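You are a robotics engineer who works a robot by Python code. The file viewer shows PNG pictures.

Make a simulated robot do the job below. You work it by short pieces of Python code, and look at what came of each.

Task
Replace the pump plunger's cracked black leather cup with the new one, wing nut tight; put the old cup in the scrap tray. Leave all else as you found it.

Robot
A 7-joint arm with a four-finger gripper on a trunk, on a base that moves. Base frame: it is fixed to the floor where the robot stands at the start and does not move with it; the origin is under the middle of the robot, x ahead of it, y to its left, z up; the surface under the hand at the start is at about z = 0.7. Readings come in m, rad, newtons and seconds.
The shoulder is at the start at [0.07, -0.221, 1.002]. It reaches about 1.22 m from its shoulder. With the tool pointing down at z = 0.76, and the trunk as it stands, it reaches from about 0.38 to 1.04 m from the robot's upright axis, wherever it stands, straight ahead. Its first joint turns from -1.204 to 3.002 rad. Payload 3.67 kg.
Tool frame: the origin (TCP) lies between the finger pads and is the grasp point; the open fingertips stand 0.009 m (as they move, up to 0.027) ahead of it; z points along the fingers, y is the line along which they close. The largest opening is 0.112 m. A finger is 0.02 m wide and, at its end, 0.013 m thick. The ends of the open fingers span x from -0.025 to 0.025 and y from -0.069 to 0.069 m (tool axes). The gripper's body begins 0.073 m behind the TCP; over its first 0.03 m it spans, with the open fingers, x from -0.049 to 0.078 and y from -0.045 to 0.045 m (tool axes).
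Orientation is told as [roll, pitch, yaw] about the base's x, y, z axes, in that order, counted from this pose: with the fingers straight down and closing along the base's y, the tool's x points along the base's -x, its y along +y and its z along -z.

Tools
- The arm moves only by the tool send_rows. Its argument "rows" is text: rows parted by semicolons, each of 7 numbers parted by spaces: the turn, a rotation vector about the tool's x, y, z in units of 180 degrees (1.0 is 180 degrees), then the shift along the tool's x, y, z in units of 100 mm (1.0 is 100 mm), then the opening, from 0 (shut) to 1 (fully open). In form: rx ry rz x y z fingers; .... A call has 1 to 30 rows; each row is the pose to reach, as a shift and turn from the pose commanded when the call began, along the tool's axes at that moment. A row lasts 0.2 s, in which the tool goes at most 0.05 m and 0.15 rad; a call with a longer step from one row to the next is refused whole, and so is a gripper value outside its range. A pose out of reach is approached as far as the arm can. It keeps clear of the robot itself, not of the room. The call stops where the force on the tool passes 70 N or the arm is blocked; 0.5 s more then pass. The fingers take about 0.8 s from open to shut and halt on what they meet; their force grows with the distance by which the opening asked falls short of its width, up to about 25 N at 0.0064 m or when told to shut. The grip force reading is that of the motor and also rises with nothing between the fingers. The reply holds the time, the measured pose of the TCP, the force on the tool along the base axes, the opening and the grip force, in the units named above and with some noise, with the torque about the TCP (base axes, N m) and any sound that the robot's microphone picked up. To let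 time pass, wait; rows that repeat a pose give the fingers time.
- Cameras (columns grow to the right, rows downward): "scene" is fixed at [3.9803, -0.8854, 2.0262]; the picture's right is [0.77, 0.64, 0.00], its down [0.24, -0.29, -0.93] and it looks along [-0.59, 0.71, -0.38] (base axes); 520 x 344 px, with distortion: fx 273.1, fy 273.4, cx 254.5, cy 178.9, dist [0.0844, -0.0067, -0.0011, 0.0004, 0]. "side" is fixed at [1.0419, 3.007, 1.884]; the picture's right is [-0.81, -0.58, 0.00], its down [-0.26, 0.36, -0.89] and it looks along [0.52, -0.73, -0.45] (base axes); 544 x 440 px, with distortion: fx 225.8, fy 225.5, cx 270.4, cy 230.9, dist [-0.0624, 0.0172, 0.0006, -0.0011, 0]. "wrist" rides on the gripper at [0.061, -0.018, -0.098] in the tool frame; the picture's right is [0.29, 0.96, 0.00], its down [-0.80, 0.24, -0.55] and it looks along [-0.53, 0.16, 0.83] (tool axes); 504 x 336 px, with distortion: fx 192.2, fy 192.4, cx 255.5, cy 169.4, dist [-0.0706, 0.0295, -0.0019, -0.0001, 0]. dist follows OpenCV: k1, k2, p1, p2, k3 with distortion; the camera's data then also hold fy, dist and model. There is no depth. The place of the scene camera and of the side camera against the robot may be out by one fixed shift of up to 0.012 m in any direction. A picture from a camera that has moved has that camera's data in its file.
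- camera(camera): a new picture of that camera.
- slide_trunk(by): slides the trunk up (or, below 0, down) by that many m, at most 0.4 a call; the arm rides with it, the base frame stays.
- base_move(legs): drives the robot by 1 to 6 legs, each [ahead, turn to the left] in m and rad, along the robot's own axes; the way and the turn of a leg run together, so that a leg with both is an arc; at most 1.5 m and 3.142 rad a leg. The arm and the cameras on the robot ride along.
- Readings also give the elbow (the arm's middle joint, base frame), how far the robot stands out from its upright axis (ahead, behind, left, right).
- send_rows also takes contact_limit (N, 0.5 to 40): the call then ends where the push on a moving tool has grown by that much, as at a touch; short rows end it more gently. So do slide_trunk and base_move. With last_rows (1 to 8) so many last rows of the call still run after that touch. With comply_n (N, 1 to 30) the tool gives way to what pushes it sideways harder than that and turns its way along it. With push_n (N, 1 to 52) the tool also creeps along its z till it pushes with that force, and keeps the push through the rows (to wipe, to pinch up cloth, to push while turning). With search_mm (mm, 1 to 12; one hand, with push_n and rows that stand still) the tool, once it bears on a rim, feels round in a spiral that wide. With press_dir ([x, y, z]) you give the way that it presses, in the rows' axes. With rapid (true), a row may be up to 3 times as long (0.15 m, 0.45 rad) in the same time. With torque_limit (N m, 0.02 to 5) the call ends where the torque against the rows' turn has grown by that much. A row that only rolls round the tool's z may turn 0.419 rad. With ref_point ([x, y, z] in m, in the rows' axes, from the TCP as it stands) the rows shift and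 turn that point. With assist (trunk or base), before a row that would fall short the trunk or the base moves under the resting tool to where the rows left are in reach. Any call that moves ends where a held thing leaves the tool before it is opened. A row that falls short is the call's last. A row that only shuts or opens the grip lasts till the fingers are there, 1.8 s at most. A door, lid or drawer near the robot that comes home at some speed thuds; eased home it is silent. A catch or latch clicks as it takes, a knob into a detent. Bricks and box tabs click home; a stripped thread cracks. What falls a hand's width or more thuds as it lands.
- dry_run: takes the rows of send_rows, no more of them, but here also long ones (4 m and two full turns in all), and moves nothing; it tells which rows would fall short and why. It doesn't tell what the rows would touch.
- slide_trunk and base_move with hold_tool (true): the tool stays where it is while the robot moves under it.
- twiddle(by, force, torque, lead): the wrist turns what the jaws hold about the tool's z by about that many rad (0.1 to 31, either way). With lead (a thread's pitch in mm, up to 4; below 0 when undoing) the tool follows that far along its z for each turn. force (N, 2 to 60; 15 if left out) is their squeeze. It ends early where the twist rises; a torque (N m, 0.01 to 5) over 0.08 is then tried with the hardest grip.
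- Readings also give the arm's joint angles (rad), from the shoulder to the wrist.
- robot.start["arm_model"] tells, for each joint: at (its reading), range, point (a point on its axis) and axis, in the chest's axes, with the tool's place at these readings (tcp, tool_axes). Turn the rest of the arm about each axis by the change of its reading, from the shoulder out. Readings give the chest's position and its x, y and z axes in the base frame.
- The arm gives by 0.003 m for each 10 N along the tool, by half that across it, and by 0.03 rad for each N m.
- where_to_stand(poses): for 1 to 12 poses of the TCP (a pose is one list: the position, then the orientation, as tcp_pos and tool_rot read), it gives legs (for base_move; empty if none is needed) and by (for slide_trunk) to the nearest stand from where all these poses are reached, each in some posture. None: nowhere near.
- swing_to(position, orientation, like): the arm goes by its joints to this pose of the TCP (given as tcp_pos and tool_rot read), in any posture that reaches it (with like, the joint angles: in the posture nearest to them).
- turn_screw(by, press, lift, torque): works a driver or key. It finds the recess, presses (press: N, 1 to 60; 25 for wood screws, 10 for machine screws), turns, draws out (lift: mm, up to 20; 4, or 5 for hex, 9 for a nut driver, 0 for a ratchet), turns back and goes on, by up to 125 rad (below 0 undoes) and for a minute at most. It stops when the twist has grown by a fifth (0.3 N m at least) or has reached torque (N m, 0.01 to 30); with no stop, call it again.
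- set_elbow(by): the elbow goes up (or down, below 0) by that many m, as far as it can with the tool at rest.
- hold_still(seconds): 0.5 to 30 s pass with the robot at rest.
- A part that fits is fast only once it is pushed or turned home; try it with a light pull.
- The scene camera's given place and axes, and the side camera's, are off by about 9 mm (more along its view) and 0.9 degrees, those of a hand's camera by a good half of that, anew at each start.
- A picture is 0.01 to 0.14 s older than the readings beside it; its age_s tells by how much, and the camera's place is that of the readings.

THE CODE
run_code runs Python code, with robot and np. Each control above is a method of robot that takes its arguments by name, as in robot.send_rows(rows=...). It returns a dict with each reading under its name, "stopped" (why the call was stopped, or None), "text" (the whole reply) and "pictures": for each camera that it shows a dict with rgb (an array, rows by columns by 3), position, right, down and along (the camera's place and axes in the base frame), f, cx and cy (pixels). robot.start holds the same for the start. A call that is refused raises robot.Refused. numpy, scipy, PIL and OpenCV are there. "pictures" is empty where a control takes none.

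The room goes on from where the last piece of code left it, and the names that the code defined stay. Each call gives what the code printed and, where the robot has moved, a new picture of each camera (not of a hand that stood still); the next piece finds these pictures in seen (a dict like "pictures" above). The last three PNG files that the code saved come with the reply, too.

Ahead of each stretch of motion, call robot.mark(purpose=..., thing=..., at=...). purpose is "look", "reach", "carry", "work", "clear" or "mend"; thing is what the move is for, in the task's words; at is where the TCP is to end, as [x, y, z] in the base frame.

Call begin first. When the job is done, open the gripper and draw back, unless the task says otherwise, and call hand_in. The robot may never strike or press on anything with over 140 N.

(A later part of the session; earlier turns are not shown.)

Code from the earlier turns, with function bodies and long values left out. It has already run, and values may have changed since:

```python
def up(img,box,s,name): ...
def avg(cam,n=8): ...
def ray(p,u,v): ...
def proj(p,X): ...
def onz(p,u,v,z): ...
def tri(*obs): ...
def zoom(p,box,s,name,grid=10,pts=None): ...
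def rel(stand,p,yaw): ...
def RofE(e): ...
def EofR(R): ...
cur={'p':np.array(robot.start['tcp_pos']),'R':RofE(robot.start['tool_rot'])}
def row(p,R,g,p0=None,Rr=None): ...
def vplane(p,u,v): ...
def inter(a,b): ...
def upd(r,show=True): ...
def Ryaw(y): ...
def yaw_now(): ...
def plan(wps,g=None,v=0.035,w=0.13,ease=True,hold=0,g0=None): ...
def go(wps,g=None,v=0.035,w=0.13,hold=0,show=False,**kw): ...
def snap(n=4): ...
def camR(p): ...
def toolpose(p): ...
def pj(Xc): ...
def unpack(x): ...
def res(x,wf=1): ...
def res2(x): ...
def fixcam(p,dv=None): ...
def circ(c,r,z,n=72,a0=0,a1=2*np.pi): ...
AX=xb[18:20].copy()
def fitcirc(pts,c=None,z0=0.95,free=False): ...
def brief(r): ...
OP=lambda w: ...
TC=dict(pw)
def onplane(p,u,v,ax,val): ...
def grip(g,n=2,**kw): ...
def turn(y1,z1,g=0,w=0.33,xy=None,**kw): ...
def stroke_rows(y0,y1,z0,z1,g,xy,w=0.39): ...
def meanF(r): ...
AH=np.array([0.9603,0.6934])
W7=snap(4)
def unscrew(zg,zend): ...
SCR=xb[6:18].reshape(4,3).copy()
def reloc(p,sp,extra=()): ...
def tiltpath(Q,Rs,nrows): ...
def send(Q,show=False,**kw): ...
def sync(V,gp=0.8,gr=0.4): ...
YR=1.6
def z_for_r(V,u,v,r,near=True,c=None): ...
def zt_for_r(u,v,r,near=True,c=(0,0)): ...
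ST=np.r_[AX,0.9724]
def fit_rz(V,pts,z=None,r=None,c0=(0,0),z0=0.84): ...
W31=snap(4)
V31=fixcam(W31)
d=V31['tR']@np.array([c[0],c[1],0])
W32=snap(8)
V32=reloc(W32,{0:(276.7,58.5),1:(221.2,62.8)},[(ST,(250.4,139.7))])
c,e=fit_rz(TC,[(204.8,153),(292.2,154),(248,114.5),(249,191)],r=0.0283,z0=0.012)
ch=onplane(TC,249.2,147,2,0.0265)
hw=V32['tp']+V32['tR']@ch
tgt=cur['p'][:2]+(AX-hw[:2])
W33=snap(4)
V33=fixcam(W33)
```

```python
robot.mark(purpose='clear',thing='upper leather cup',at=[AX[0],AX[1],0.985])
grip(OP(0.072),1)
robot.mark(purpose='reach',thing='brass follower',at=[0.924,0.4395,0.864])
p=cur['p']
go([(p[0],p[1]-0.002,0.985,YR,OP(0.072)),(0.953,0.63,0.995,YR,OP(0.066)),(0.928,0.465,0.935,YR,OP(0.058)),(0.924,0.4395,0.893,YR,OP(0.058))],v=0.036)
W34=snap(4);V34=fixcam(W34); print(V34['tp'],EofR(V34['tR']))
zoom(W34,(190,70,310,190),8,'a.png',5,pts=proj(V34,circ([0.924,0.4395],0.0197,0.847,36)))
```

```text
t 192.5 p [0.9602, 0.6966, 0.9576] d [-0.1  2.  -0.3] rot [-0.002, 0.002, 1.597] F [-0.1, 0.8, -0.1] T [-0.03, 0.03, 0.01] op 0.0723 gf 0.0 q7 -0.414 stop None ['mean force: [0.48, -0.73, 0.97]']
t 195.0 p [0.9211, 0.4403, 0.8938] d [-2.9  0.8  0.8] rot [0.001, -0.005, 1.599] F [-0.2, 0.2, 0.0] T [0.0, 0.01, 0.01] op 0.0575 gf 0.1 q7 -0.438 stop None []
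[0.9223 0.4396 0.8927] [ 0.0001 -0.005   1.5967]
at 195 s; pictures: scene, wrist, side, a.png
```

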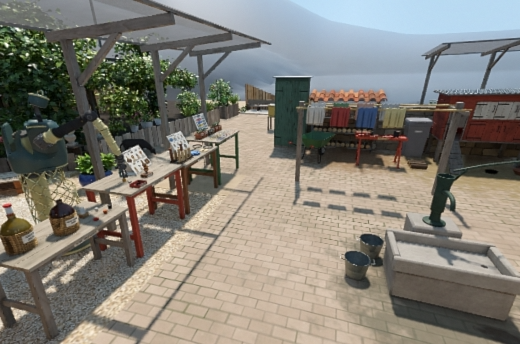

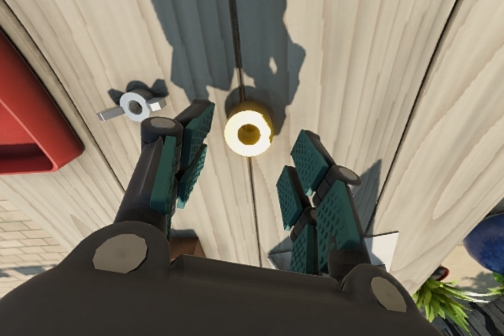

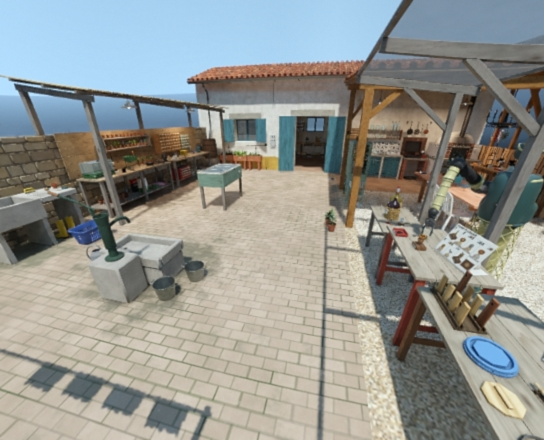

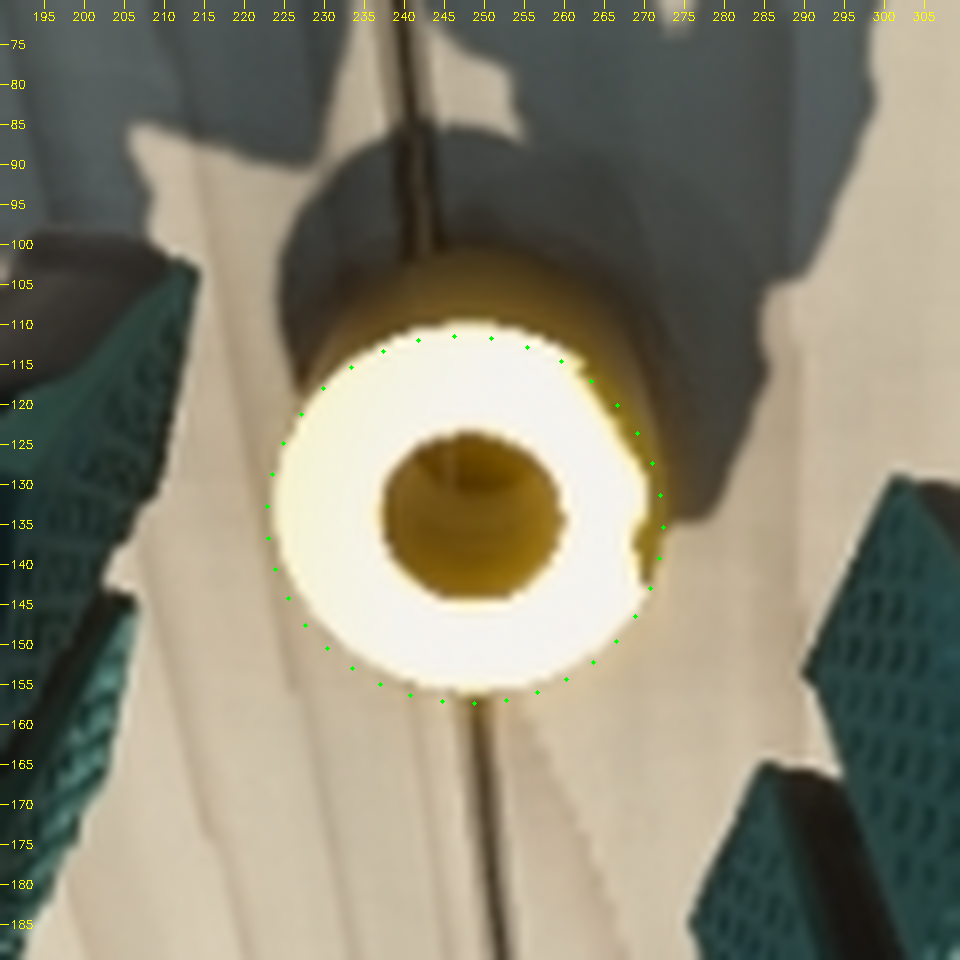

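```python
c2=onplane(TC,248.5,134,2,0.046); print(c2)
d=V34['tR']@np.array([c2[0],c2[1],0]); print(d)
sync(V34,0.8,0.3); tgt=cur['p']+d; print(tgt)
r=go([(tgt[0],tgt[1],0.864,YR,OP(0.052))],v=0.009)
grip(0,2)
robot.mark(purpose='carry',thing='brass follower',at=[AX[0],AX[1],0.976])
go([(tgt[0],tgt[1]+0.003,0.9,YR),(0.936,0.53,0.995,YR),(0.956,0.662,1.038,YR),(AX[0],AX[1],1.03,YR)],v=0.038)
W35=snap(8);V35=fixcam(W35); print(V35['tp'],EofR(V35['tR']),proj(V35,SCR),proj(V35,ST))
zoom(W35,(190,45,310,205),7,'a.png',5)
```

```text
[ 0.0021 -0.0015  0.046 ]
[ 0.0016 -0.0021 -0.    ]
[0.9237 0.4378 0.8932]
t 196.2 p [0.9258, 0.4356, 0.8634] d [ 2.1 -2.2 -0.6] rot [0.003, -0.004, 1.599] F [-0.3, -0.1, -0.8] T [0.04, 0.0, 0.01] op 0.0528 gf 0.0 q7 -0.443 stop None []
t 197.2 p [0.9257, 0.4361, 0.8638] d [ 2.  -1.7 -0.2] rot [0.0, 0.001, 1.598] F [-0.7, 0.8, 1.5] T [0.04, 0.11, -0.01] op 0.0366 gf 24.9 q7 -0.442 stop None ['mean force: [-0.44, 0.06, 1.03]']
t 199.7 p [0.9642, 0.6947, 1.0302] d [3.1 1.1 0.2] rot [-0.002, 0.003, 1.598] F [-0.3, -0.6, -1.9] T [-0.01, 0.06, 0.0] op 0.0366 gf 24.4 q7 -0.419 stop None []
[0.9648 0.6935 1.0274] [-0.0017  0.0044  1.5968] [[277.7666  58.7869]
 [225.1801  62.7689]
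 [278.959  131.0627]
 [235.225  134.2581]] [[254.0134 134.1332]]
at 200 s; pictures: scene, wrist, side, a.png
```

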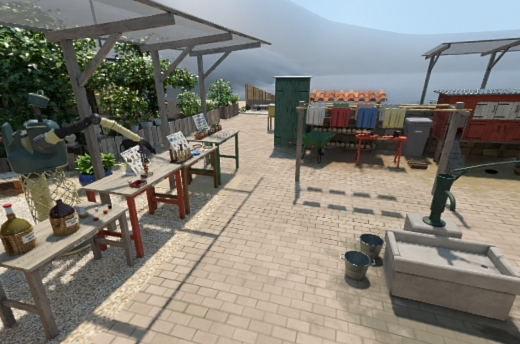

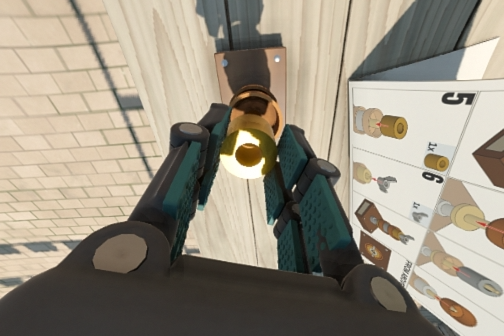

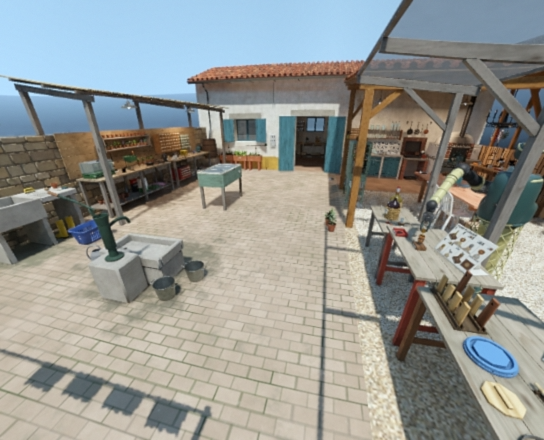

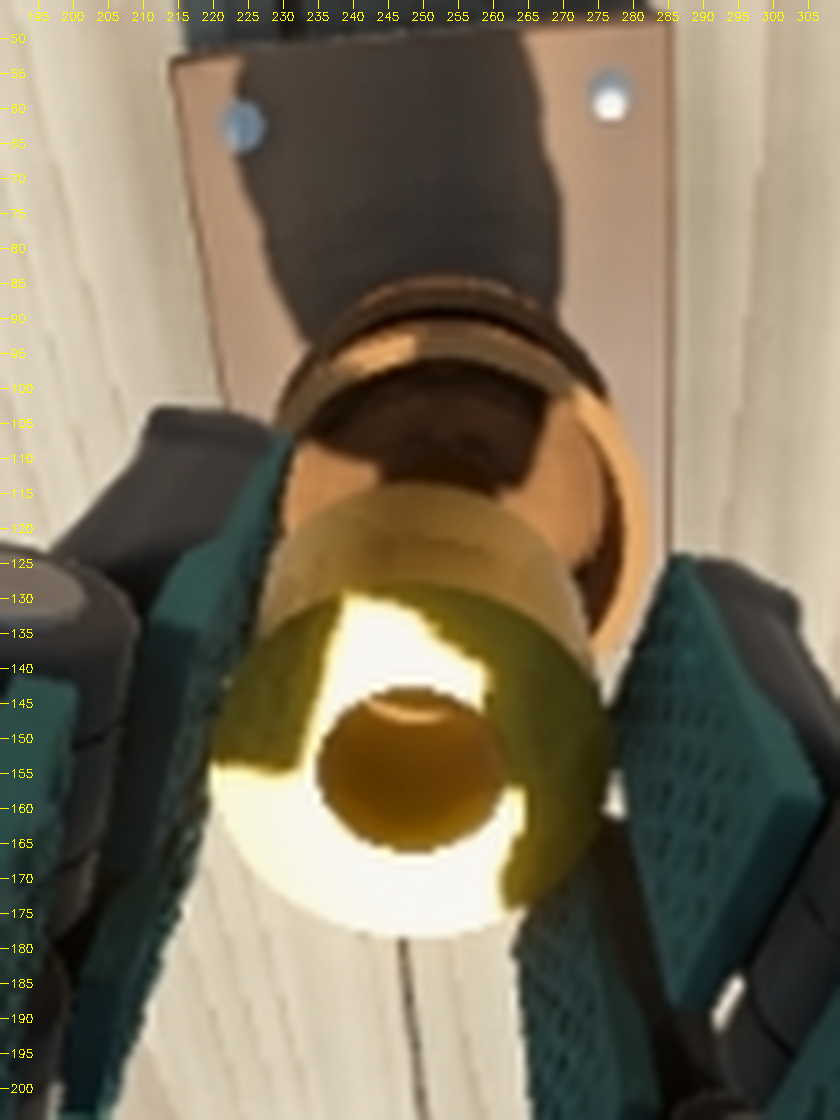

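```python
V35=reloc(W35,{0:(276.7,58.2),1:(224.1,62.5)},[(np.r_[AX,0.945]+0.0283*np.array([0,-1,0]),(253.5,92.3))][:0]); print(V35['tp'],EofR(V35['tR']))
ch=onplane(TC,248.2,154.5,2,0.0165); hw=V35['tp']+V35['tR']@np.array([ch[0],ch[1],0.045]); print(ch,hw)
sync(V35,0.9,0.4)
tgt=cur['p'][:2]+(AX-hw[:2]); print(tgt)
r=go([(tgt[0],tgt[1],1.019,YR),(tgt[0],tgt[1],0.971,YR)],v=0.005,contact_limit=6)
W36=snap(4);V36=fixcam(W36); print(V36['tp'],EofR(V36['tR']),cur['p'])
zoom(W36,(180,70,320,220),6,'a.png',10)
```

```text
reloc [-0.      0.0006 -0.0015 -0.0012  0.0001  0.    ] [ 0.02  0.1  -0.   -0.1 ]
[0.9636 0.6935 1.0274] [-0.0012  0.0044  1.5953]
[ 0.0003 -0.0004  0.0165] [0.964  0.693  0.9824]
[0.9607 0.6946]
t 202.8 p [0.9603, 0.6939, 0.9777] d [-0.4 -0.7 -0. ] rot [0.0, 0.0, 1.598] F [2.7, -0.5, -0.9] T [-0.06, -0.03, -0.02] op 0.0366 gf 24.5 q7 -0.417 stop stopped in row 13: the force on the tool changed by as much as was asked; the commanded pose now lies on the row's line, as far along as the tool got []
[0.9611 0.693  0.9761] [-0.0006 -0.0017  1.5992] [0.9607 0.6946 0.9777]
at 203 s; pictures: scene, wrist, side, a.png
```

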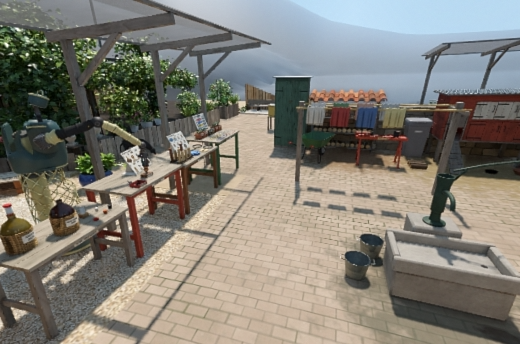

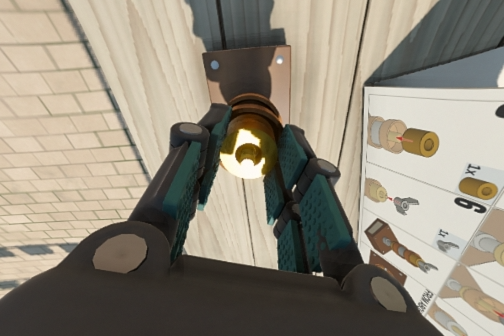

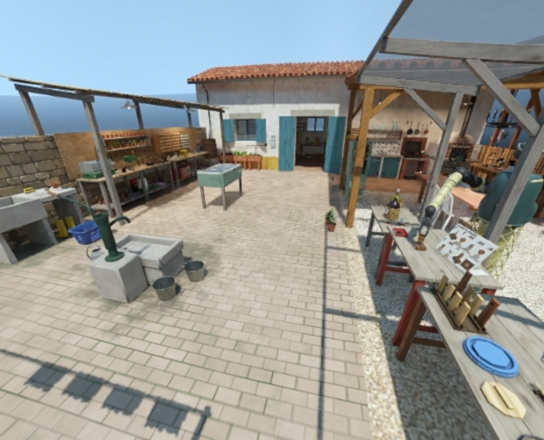

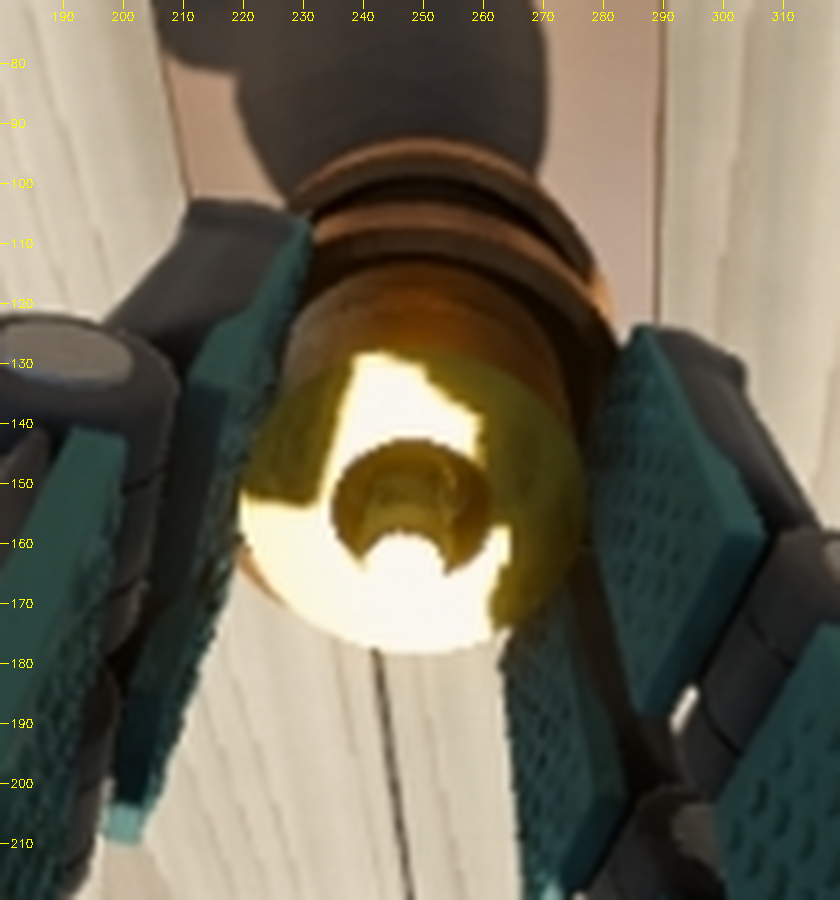

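```python
robot.mark(purpose='clear',thing='brass follower',at=[AX[0],AX[1],1.005])
grip(OP(0.054),1)
robot.mark(purpose='reach',thing='wing nut',at=[1.019,0.4495,0.85])
p=cur['p']; YG=3.61
Q=plan([(p[0],p[1]-0.002,1.008,YR+0.03,OP(0.054)),(0.975,0.62,1.01,2.25,OP(0.05)),(1.012,0.475,0.93,3.3,OP(0.044)),(1.019,0.4495,0.885,YG,OP(0.044))],v=0.036,w=0.138)
print(len(Q),robot.dry_run(rows=';'.join(row(q[:3],Ryaw(q[3]),q[4]) for q in Q))['text'])
r=send(Q,show=True)
W37=snap(4);V37=fixcam(W37); print(V37['tp'],EofR(V37['tR']))
zoom(W37,(190,70,310,190),8,'a.png',5,pts=proj(V37,circ([1.019,0.4495],0.0122,0.8335,24)))
```

```text
t 203.6 p [0.9592, 0.6951, 0.9766] d [-1.5  0.5 -1.1] rot [0.0, 0.0, 1.598] F [-0.7, 0.2, -0.1] T [-0.01, -0.02, 0.01] op 0.054 gf 0.1 q7 -0.415 stop None ['mean force: [0.68, -0.2, -0.39]']
19 every row is in reach
clock: 207.8
tcp_pos: [1.0187, 0.4483, 0.8837]
tool_rot: [-0.004, 0.001, -2.669]
contact_force: [0.1, 0.4, -0.4]
torque: [0.01, 0.01, 0.04]
opening: 0.0447
gripper_force: 0.1
joint angles: [2.063, 0.585, 0.211, 1.653, -0.932, -0.576, -2.054]
elbow: [0.9853, 0.1669, 1.4961]
joints allow a turn about the tool's z of: [6.283, -1.047]
trunk travel left (down, up): [-0.769, 0.071]
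robot x, y, heading: [0.3342, -0.0568, 1.147]
stands out: [0.825, 0.28, 0.3, 0.592]
chest position: [0.3338, -0.057, 1.3201]
chest axes: [[0.4114, 0.9115, -0.0003], [-0.9115, 0.4114, 0.0005], [0.0006, 0.0, 1.0]]
stops so far: 1, the hardest at 80 N
[1.0182 0.4479 0.8836] [-0.0023  0.0016 -2.6721]
at 208 s; pictures: scene, wrist, side, a.png
```

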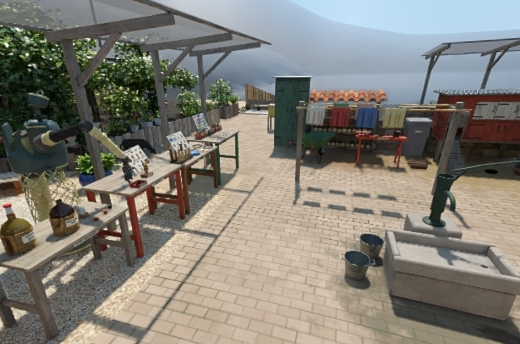

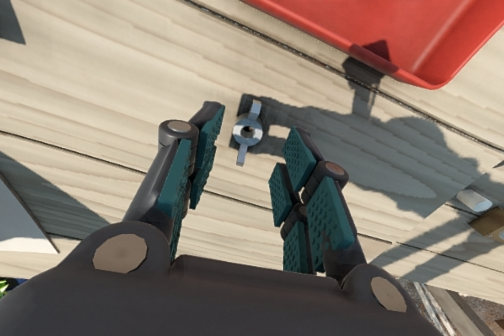

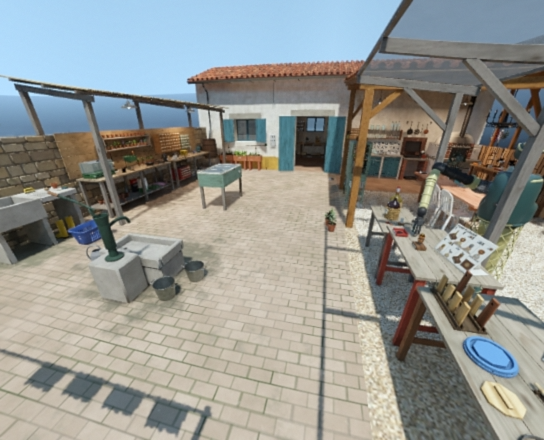

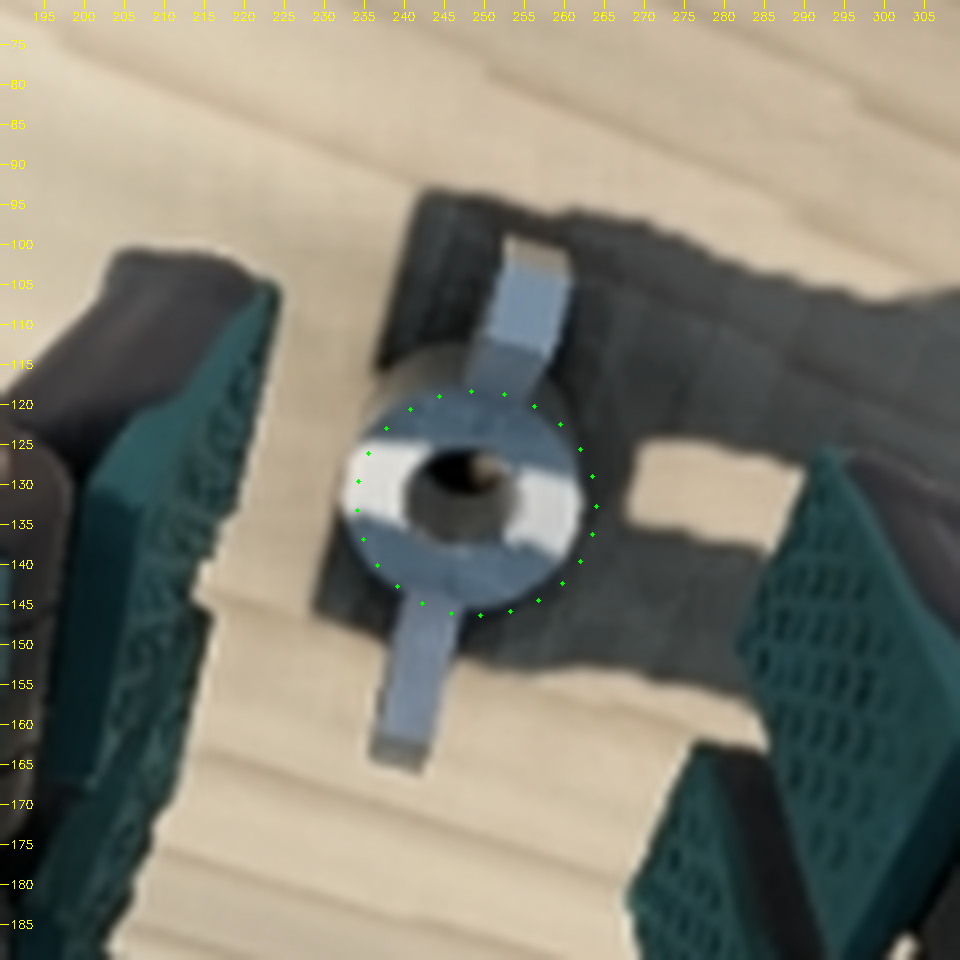

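```python
c2=onplane(TC,247.3,131.5,2,0.0503); wa=onplane(TC,255.7,107.5,2,0.039); wb=onplane(TC,239.3,163,2,0.039); print(c2,wa,wb,np.degrees(np.arctan2((wa-wb)[1],(wa-wb)[0])))
d=V37['tR']@np.array([c2[0],c2[1],0]); print(d)
sync(V37,0.8,0.3); tgt=cur['p']+d; print(tgt)
YG=3.61-np.arctan2((wa-wb)[1],(wa-wb)[0])
r=go([(tgt[0],tgt[1],0.8495,YG,OP(0.036))],v=0.009)
grip(0,2)
WN=snap(4); zoom(WN,(200,90,300,210),6,'b.png',10)
robot.mark(purpose='carry',thing='wing nut',at=[AX[0],AX[1],1.002])
YT=3.53
go([(tgt[0],tgt[1]+0.003,0.885,YG),(1.0,0.535,0.98,3.58),(0.968,0.665,1.025,3.54),(AX[0],AX[1],1.016,YT)],v=0.038)
W38=snap(8);V38=fixcam(W38); print(V38['tp'],EofR(V38['tR']),proj(V38,SCR),proj(V38,ST))
zoom(W38,(190,45,310,205),7,'a.png',5)
```

```text
[ 0.0021 -0.0026  0.0503] [ 0.0257 -0.0028  0.039 ] [-0.0219 -0.0024  0.039 ] -0.38864662441167996
[0.0007 0.0033 0.    ]
[1.0193 0.4517 0.8839]
t 209.3 p [1.0195, 0.453, 0.8497] d [0.2 1.3 0.2] rot [-0.001, -0.003, -2.665] F [-0.1, -0.1, -1.0] T [0.01, 0.04, -0.01] op 0.0359 gf 0.0 q7 -2.065 stop None []
t 210.1 p [1.0186, 0.4527, 0.8482] d [-0.7  1.  -1.3] rot [-0.003, -0.003, -2.665] F [0.6, 0.4, -0.6] T [0.0, 0.02, 0.02] op 0.02 gf 24.6 q7 -2.066 stop None ['mean force: [-0.16, -0.21, -0.01]']
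t 212.7 p [0.9598, 0.6947, 1.0161] d [-1.3  1.1  0.1] rot [-0.001, -0.003, -2.754] F [1.2, 0.2, 0.0] T [0.04, -0.03, 0.0] op 0.02 gf 24.8 q7 -2.063 stop None []
[0.9594 0.6939 1.0132] [-0.0019 -0.0012 -2.7549] [[278.5876 132.2381]
 [296.8976  85.4468]
 [211.761  113.837 ]
 [221.0555  61.1822]] [[251.2699 138.3377]]
at 213 s; pictures: scene, wrist, side, b.png, a.png
```

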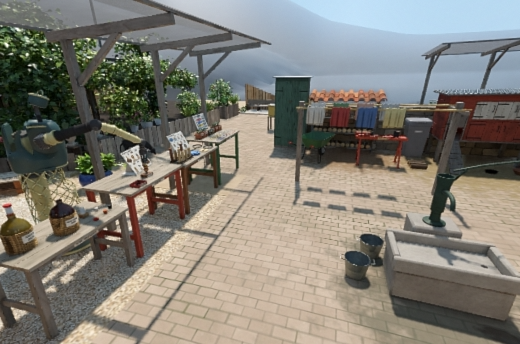

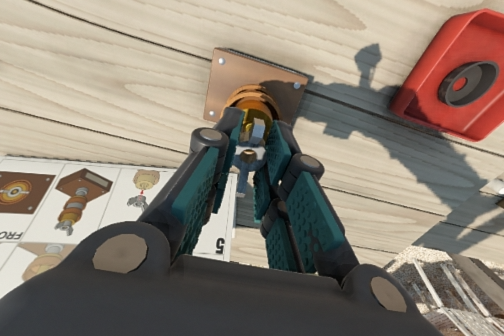

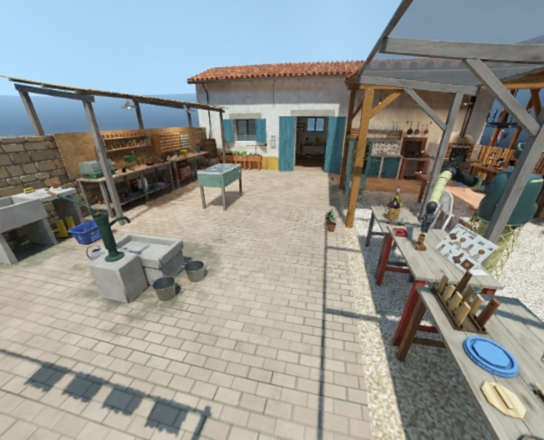

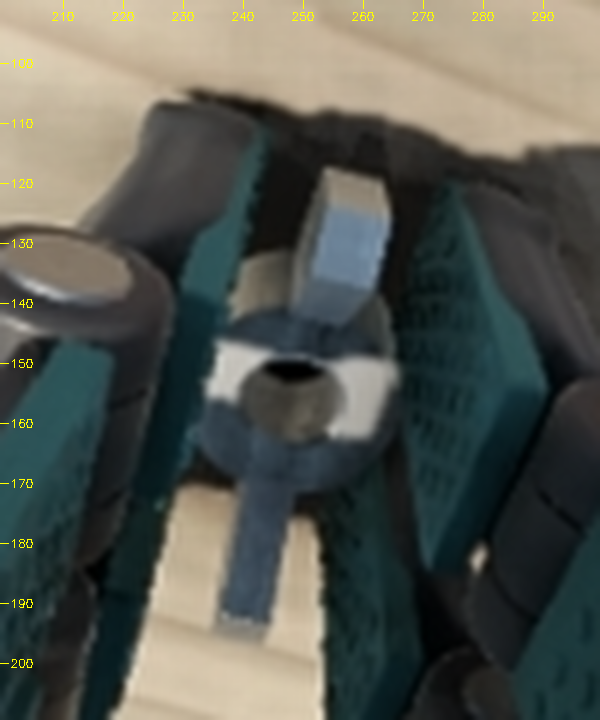

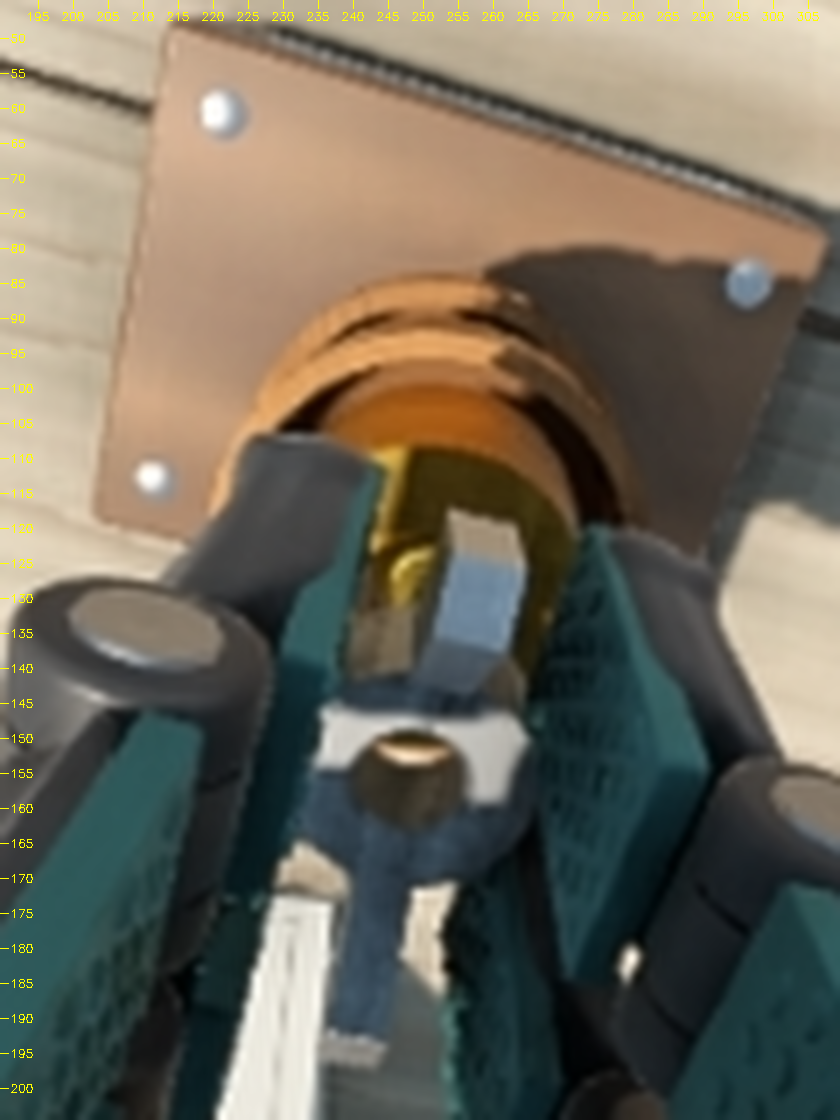

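```python
V38=reloc(W38,{1:(296.5,85),2:(211.3,113),3:(221.3,60.7)}); print(V38['tp'],EofR(V38['tR']))
V7r=reloc(W7,{1:(294.5,86),2:(209.5,114),3:(219,62)}); print('ref (held on stud)',V7r['tp']+V7r['tR']@np.array([0,0,0.027]))
ch=onplane(TC,248.2,156,2,0.015); hw=V38['tp']+V38['tR']@np.array([ch[0],ch[1],0.030]); print(ch,hw)
sync(V38,0.9,0.4)
tgt=cur['p'][:2]+(np.array([0.9608,0.6937])-hw[:2]); print(tgt)
r=go([(tgt[0],tgt[1],1.006,YT),(tgt[0],tgt[1],0.992,YT)],v=0.002,contact_limit=4)
W39=snap(8);V39=fixcam(W39); print(V39['tp'],EofR(V39['tR']),cur['p'])
g=(255*(W39['rgb']/255.)**0.7).astype(np.uint8); zoom(g,(190,45,310,205),7,'a.png',5)
```

```text
reloc [-0.     -0.0003  0.0031 -0.0002 -0.0005  0.0013] [ 0.01  0.03  0.31  0.1  -0.27 -0.11]
[0.9592 0.6934 1.0146] [-0.0017 -0.0009 -2.7517]
reloc [ 0.0001  0.0002  0.003   0.0004 -0.0005  0.0007] [-0.09 -0.02  0.25  0.24 -0.12 -0.19]
ref (held on stud) [0.9608 0.6927 0.9871]
[ 0.     -0.0003  0.015 ] [0.9591 0.6937 0.9846]
[0.9613 0.694 ]
t 215.8 p [0.9614, 0.6948, 0.9953] d [0.1 0.8 0. ] rot [0.0, -0.004, -2.755] F [-3.0, -0.7, -0.7] T [0.05, -0.01, 0.03] op 0.02 gf 25.5 q7 -2.07 stop stopped in row 13: the force on the tool changed by as much as was asked; the commanded pose now lies on the row's line, as far along as the tool got []
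[0.9612 0.6949 0.9949] [-0.0001 -0.0051 -2.7547] [0.9613 0.694  0.9953]
at 216 s; pictures: scene, wrist, side, a.png
```

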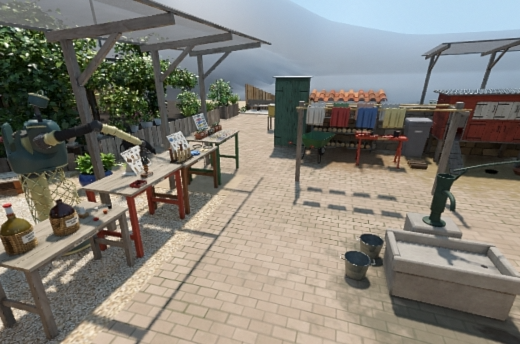

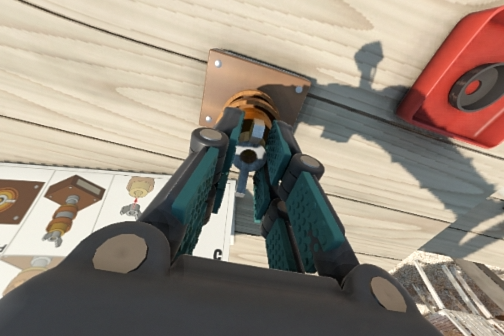

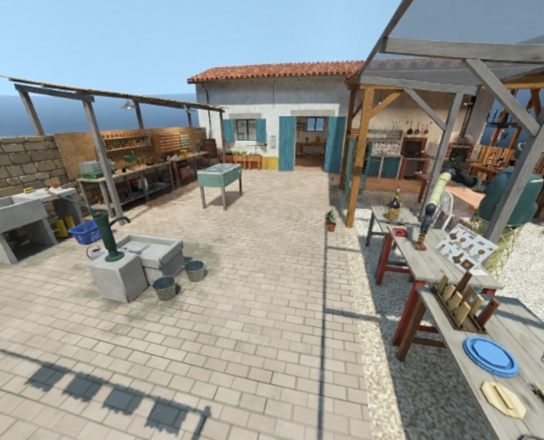

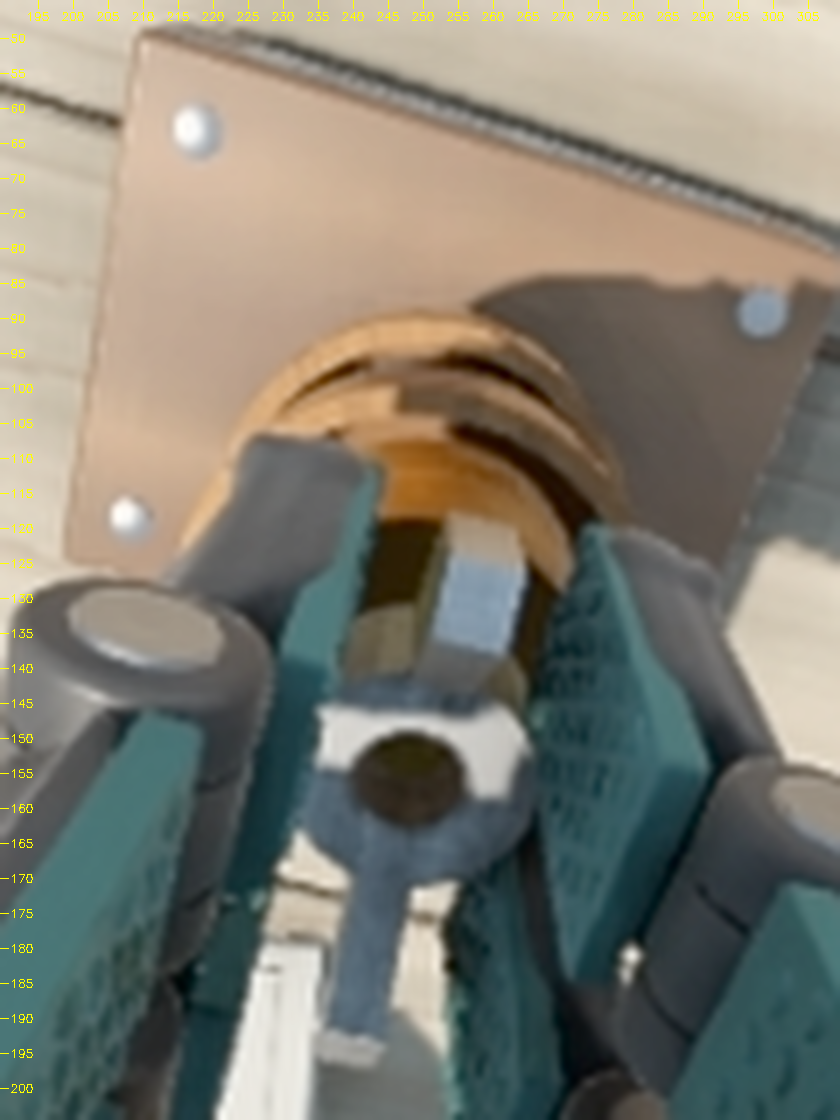

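```python
robot.mark(purpose='work',thing='wing nut',at=[AH[0],AH[1],0.9888])
AH=np.array([0.9607,0.6938]); YB=YT-np.pi
p=cur['p']
Q=[[AH[0],AH[1],0.9946,YT-0.08,0]]+stroke_rows(YT-0.08,YB,0.9946,0.9937,0,AH,w=0.27)+[[AH[0],AH[1],0.9937,YB,0]]*2
r=send(Q,torque_limit=0.2,contact_limit=20,show=True)
W40=snap(6);V40=fixcam(W40); print(V40['tp'],EofR(V40['tR']),cur['p'],cur['yaw'])
g=(255*(W40['rgb']/255.)**0.7).astype(np.uint8); zoom(g,(190,45,310,205),7,'a.png',5)
```

```text
clock: 219.1
tcp_pos: [0.9602, 0.6936, 0.9955]
tool_rot: [0.0, 0.001, 0.39]
contact_force: [-1.0, -1.0, 3.0]
mean force: [-1.14, -1.72, 2.65]
torque: [-0.04, 0.02, 0.07]
opening: 0.02
gripper_force: 24.4
joint angles: [1.997, -0.03, -0.14, 1.147, 0.187, -0.862, 0.604]
elbow: [0.7568, 0.3618, 1.5042]
joints allow a turn about the tool's z of: [2.793, -4.189]
trunk travel left (down, up): [-0.768, 0.072]
robot x, y, heading: [0.3342, -0.0568, 1.147]
stands out: [1.003, 0.28, 0.3, 0.315]
chest position: [0.3332, -0.0571, 1.3198]
chest axes: [[0.4113, 0.9115, 0.0], [-0.9115, 0.4113, 0.0001], [0.0001, -0.0001, 1.0]]
stops so far: 1, the hardest at 80 N
[0.961  0.6932 0.9942] [0.0029 0.004  0.39  ] [0.9607 0.6938 0.9937] 0.3884073464102067
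at 219 s; pictures: scene, wrist, side, a.png
```

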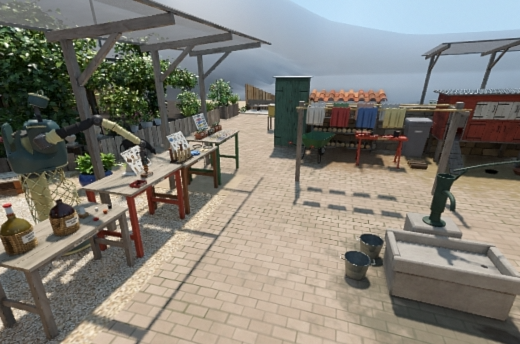

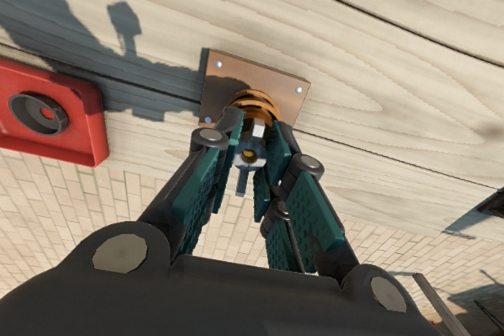

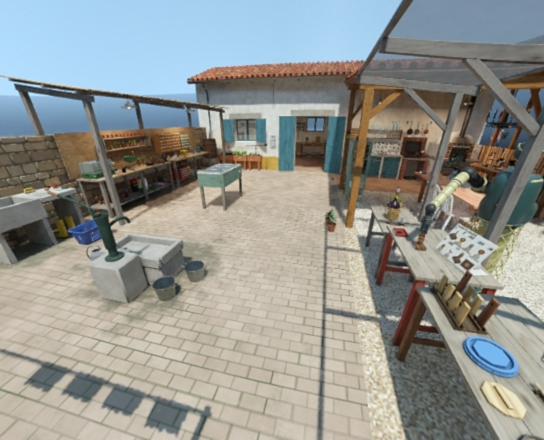

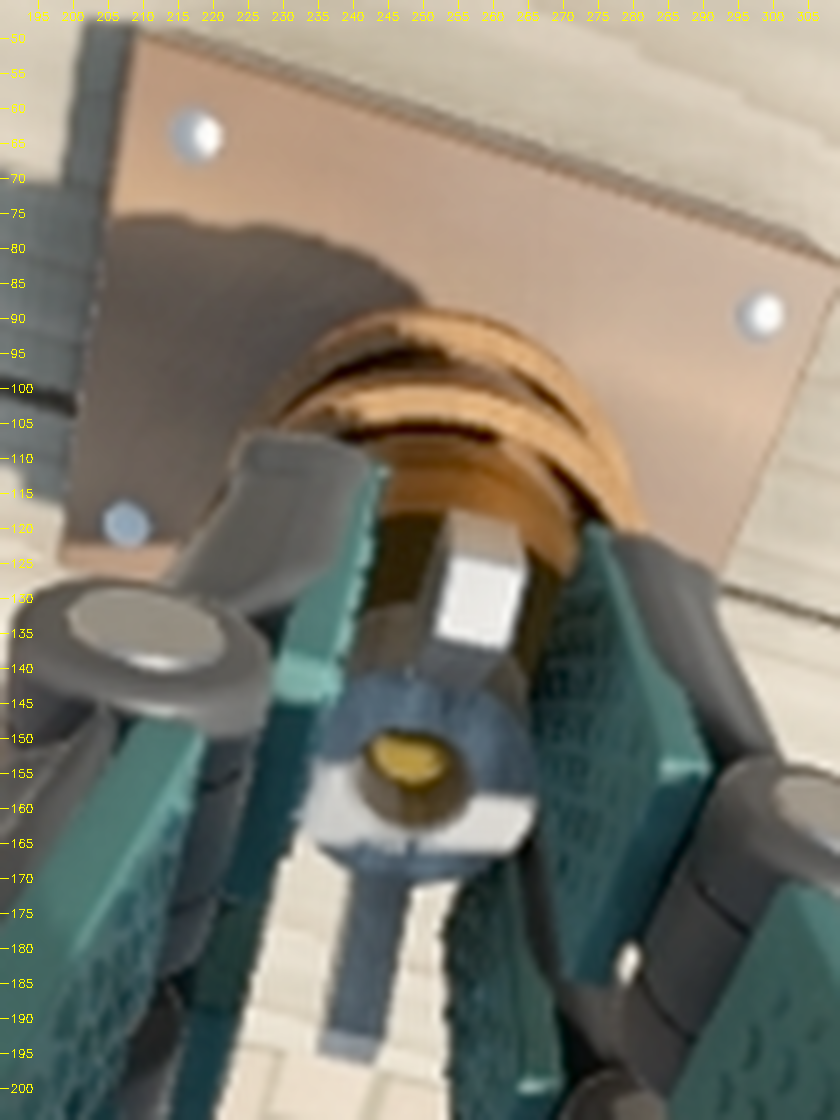

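```python
tin=0.5
def regrip(zg):
    p=cur['p']; y=cur['yaw']; G=OP(0.068)
    Q=[[p[0],p[1],p[2],y,G]]*2+stroke_rows(y,y+np.pi,p[2],zg,G,AH)+[[AH[0],AH[1],zg,y+np.pi,0]]*2
    return send(Q)
def screw(y1,z1,tl=0.2,w=0.33):
    p=cur['p']
    return send(stroke_rows(cur['yaw'],y1,p[2],z1,0,AH,w=w),torque_limit=tl,contact_limit=20)
zg=0.9953-0.0015*tin
r=regrip(zg)
W=snap(3); zoom(W,(200,90,300,210),6,'a.png',10)
if not r['stopped'] and abs(r['opening']-0.02)<0.001:
    r=screw(YB,zg-0.0013); tin+=0.5
    W=snap(3); zoom(W,(200,90,300,210),6,'b.png',10); print(fixcam(W)['tp'])
```

```text
t 223.5 p [0.9607, 0.6939, 0.9957] d [0.  0.1 1.2] rot [0.003, 0.002, -2.747] F [-1.5, 0.0, 0.6] T [-0.01, 0.04, 0.01] op 0.02 gf 24.5 q7 -2.077 stop None ['mean force: [-1.73, 0.95, 0.92]']
t 226.2 p [0.9606, 0.694, 0.9947] d [-0.1  0.2  1.5] rot [0.002, 0.004, 0.386] F [-0.8, 0.1, 2.4] T [-0.06, 0.01, 0.05] op 0.02 gf 24.5 q7 0.611 stop None []
[0.9615 0.694  0.9921]
at 226 s; pictures: scene, wrist, side, a.png, b.png
```

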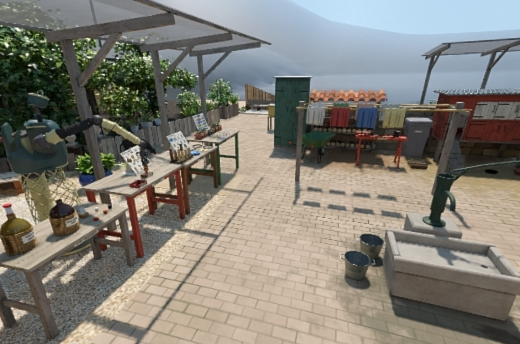

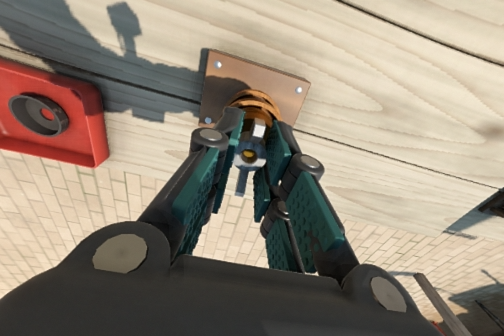

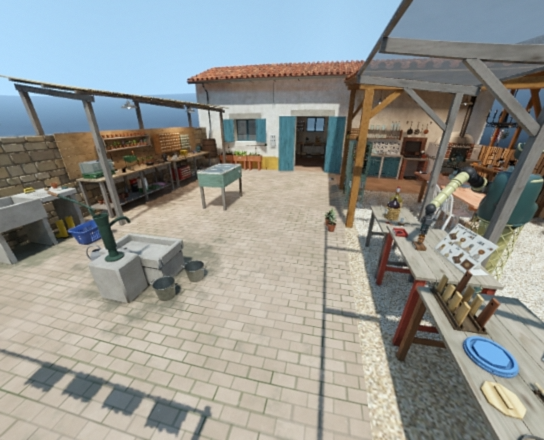

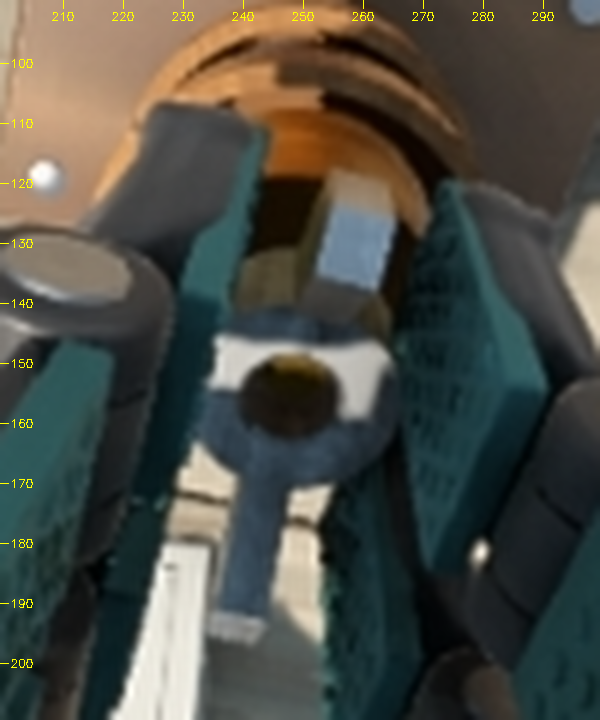

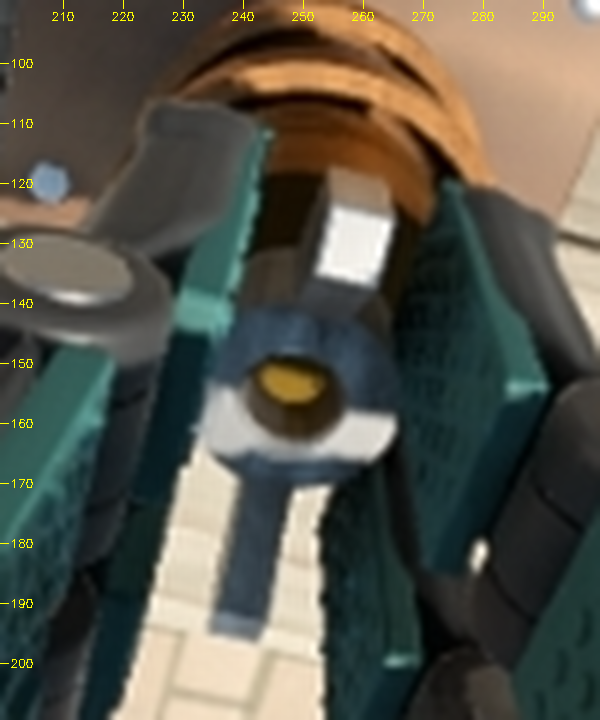

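```python
def wings_ok(W):
    a=W['rgb'][174:192,239:245].astype(float); return a.mean(), a.mean()<110
for k in range(4):
    zg=0.9953-0.0015*tin
    r=regrip(zg); W=snap(2); ok=wings_ok(W); print('  wings',ok)
    if r['stopped'] or abs(r['opening']-0.02)>0.001 or not ok[1]: break
    r=screw(YB,zg-0.0011); tin+=0.5; print(tin)
    if r['stopped']: break
W=snap(3); zoom(W,(200,90,300,210),6,'b.png',10); print(fixcam(W)['tp'])
```

```text
t 230.8 p [0.9614, 0.6937, 0.9944] d [ 0.7 -0.1  0.6] rot [-0.003, -0.004, -2.749] F [-3.0, -1.6, -0.3] T [-0.02, 0.02, -0.02] op 0.02 gf 24.9 q7 -2.077 stop None ['mean force: [-2.03, -1.51, 0.41]']
  wings (np.float64(75.53395061728395), np.True_)
t 233.5 p [0.9605, 0.6948, 0.993] d [-0.2  1.   0.3] rot [0.001, 0.002, 0.389] F [-4.3, -2.6, -1.1] T [0.06, 0.19, 0.04] op 0.02 gf 25.0 q7 0.607 stop None []
1.5
t 238.8 p [0.961, 0.695, 0.9935] d [0.3 1.2 0.5] rot [0.002, -0.002, -2.747] F [-1.1, -0.7, 0.2] T [-0.09, 0.02, 0.04] op 0.02 gf 24.6 q7 -2.077 stop None ['mean force: [-1.7, -0.7, 0.03]']
  wings (np.float64(69.34567901234568), np.True_)
t 241.4 p [0.9605, 0.6947, 0.9927] d [-0.2  0.9  0.8] rot [0.004, 0.002, 0.391] F [-2.6, 0.4, 0.6] T [-0.02, 0.01, 0.01] op 0.02 gf 24.9 q7 0.606 stop None []
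2.0
t 245.7 p [0.9623, 0.694, 0.9919] d [ 1.6  0.2 -0.4] rot [0.001, -0.003, -2.752] F [-1.3, -2.6, 0.0] T [-0.02, -0.04, 0.02] op 0.02 gf 25.0 q7 -2.073 stop None ['mean force: [-1.66, -3.48, -0.19]']
  wings (np.float64(69.74382716049382), np.True_)
t 248.2 p [0.9601, 0.6932, 0.9914] d [-0.6 -0.6  0.2] rot [-0.001, 0.004, 0.384] F [-3.0, -4.7, 0.2] T [-0.01, 0.19, 0.03] op 0.02 gf 25.0 q7 0.614 stop None []
2.5
t 253.2 p [0.9605, 0.6933, 0.9919] d [-0.2 -0.5  0.4] rot [-0.003, -0.004, -2.749] F [-1.1, -1.0, 0.2] T [0.0, 0.0, 0.01] op 0.02 gf 25.1 q7 -2.075 stop None ['mean force: [-0.82, -1.1, 1.14]']
  wings (np.float64(71.12962962962963), np.True_)
t 255.8 p [0.9603, 0.6933, 0.9912] d [-0.4 -0.5  0.8] rot [0.002, 0.006, 0.385] F [-0.8, -3.0, -0.4] T [-0.13, 0.16, 0.05] op 0.02 gf 24.9 q7 0.618 stop None []
3.0
[0.9618 0.6935 0.9896]
at 256 s; pictures: scene, wrist, side, b.png
```

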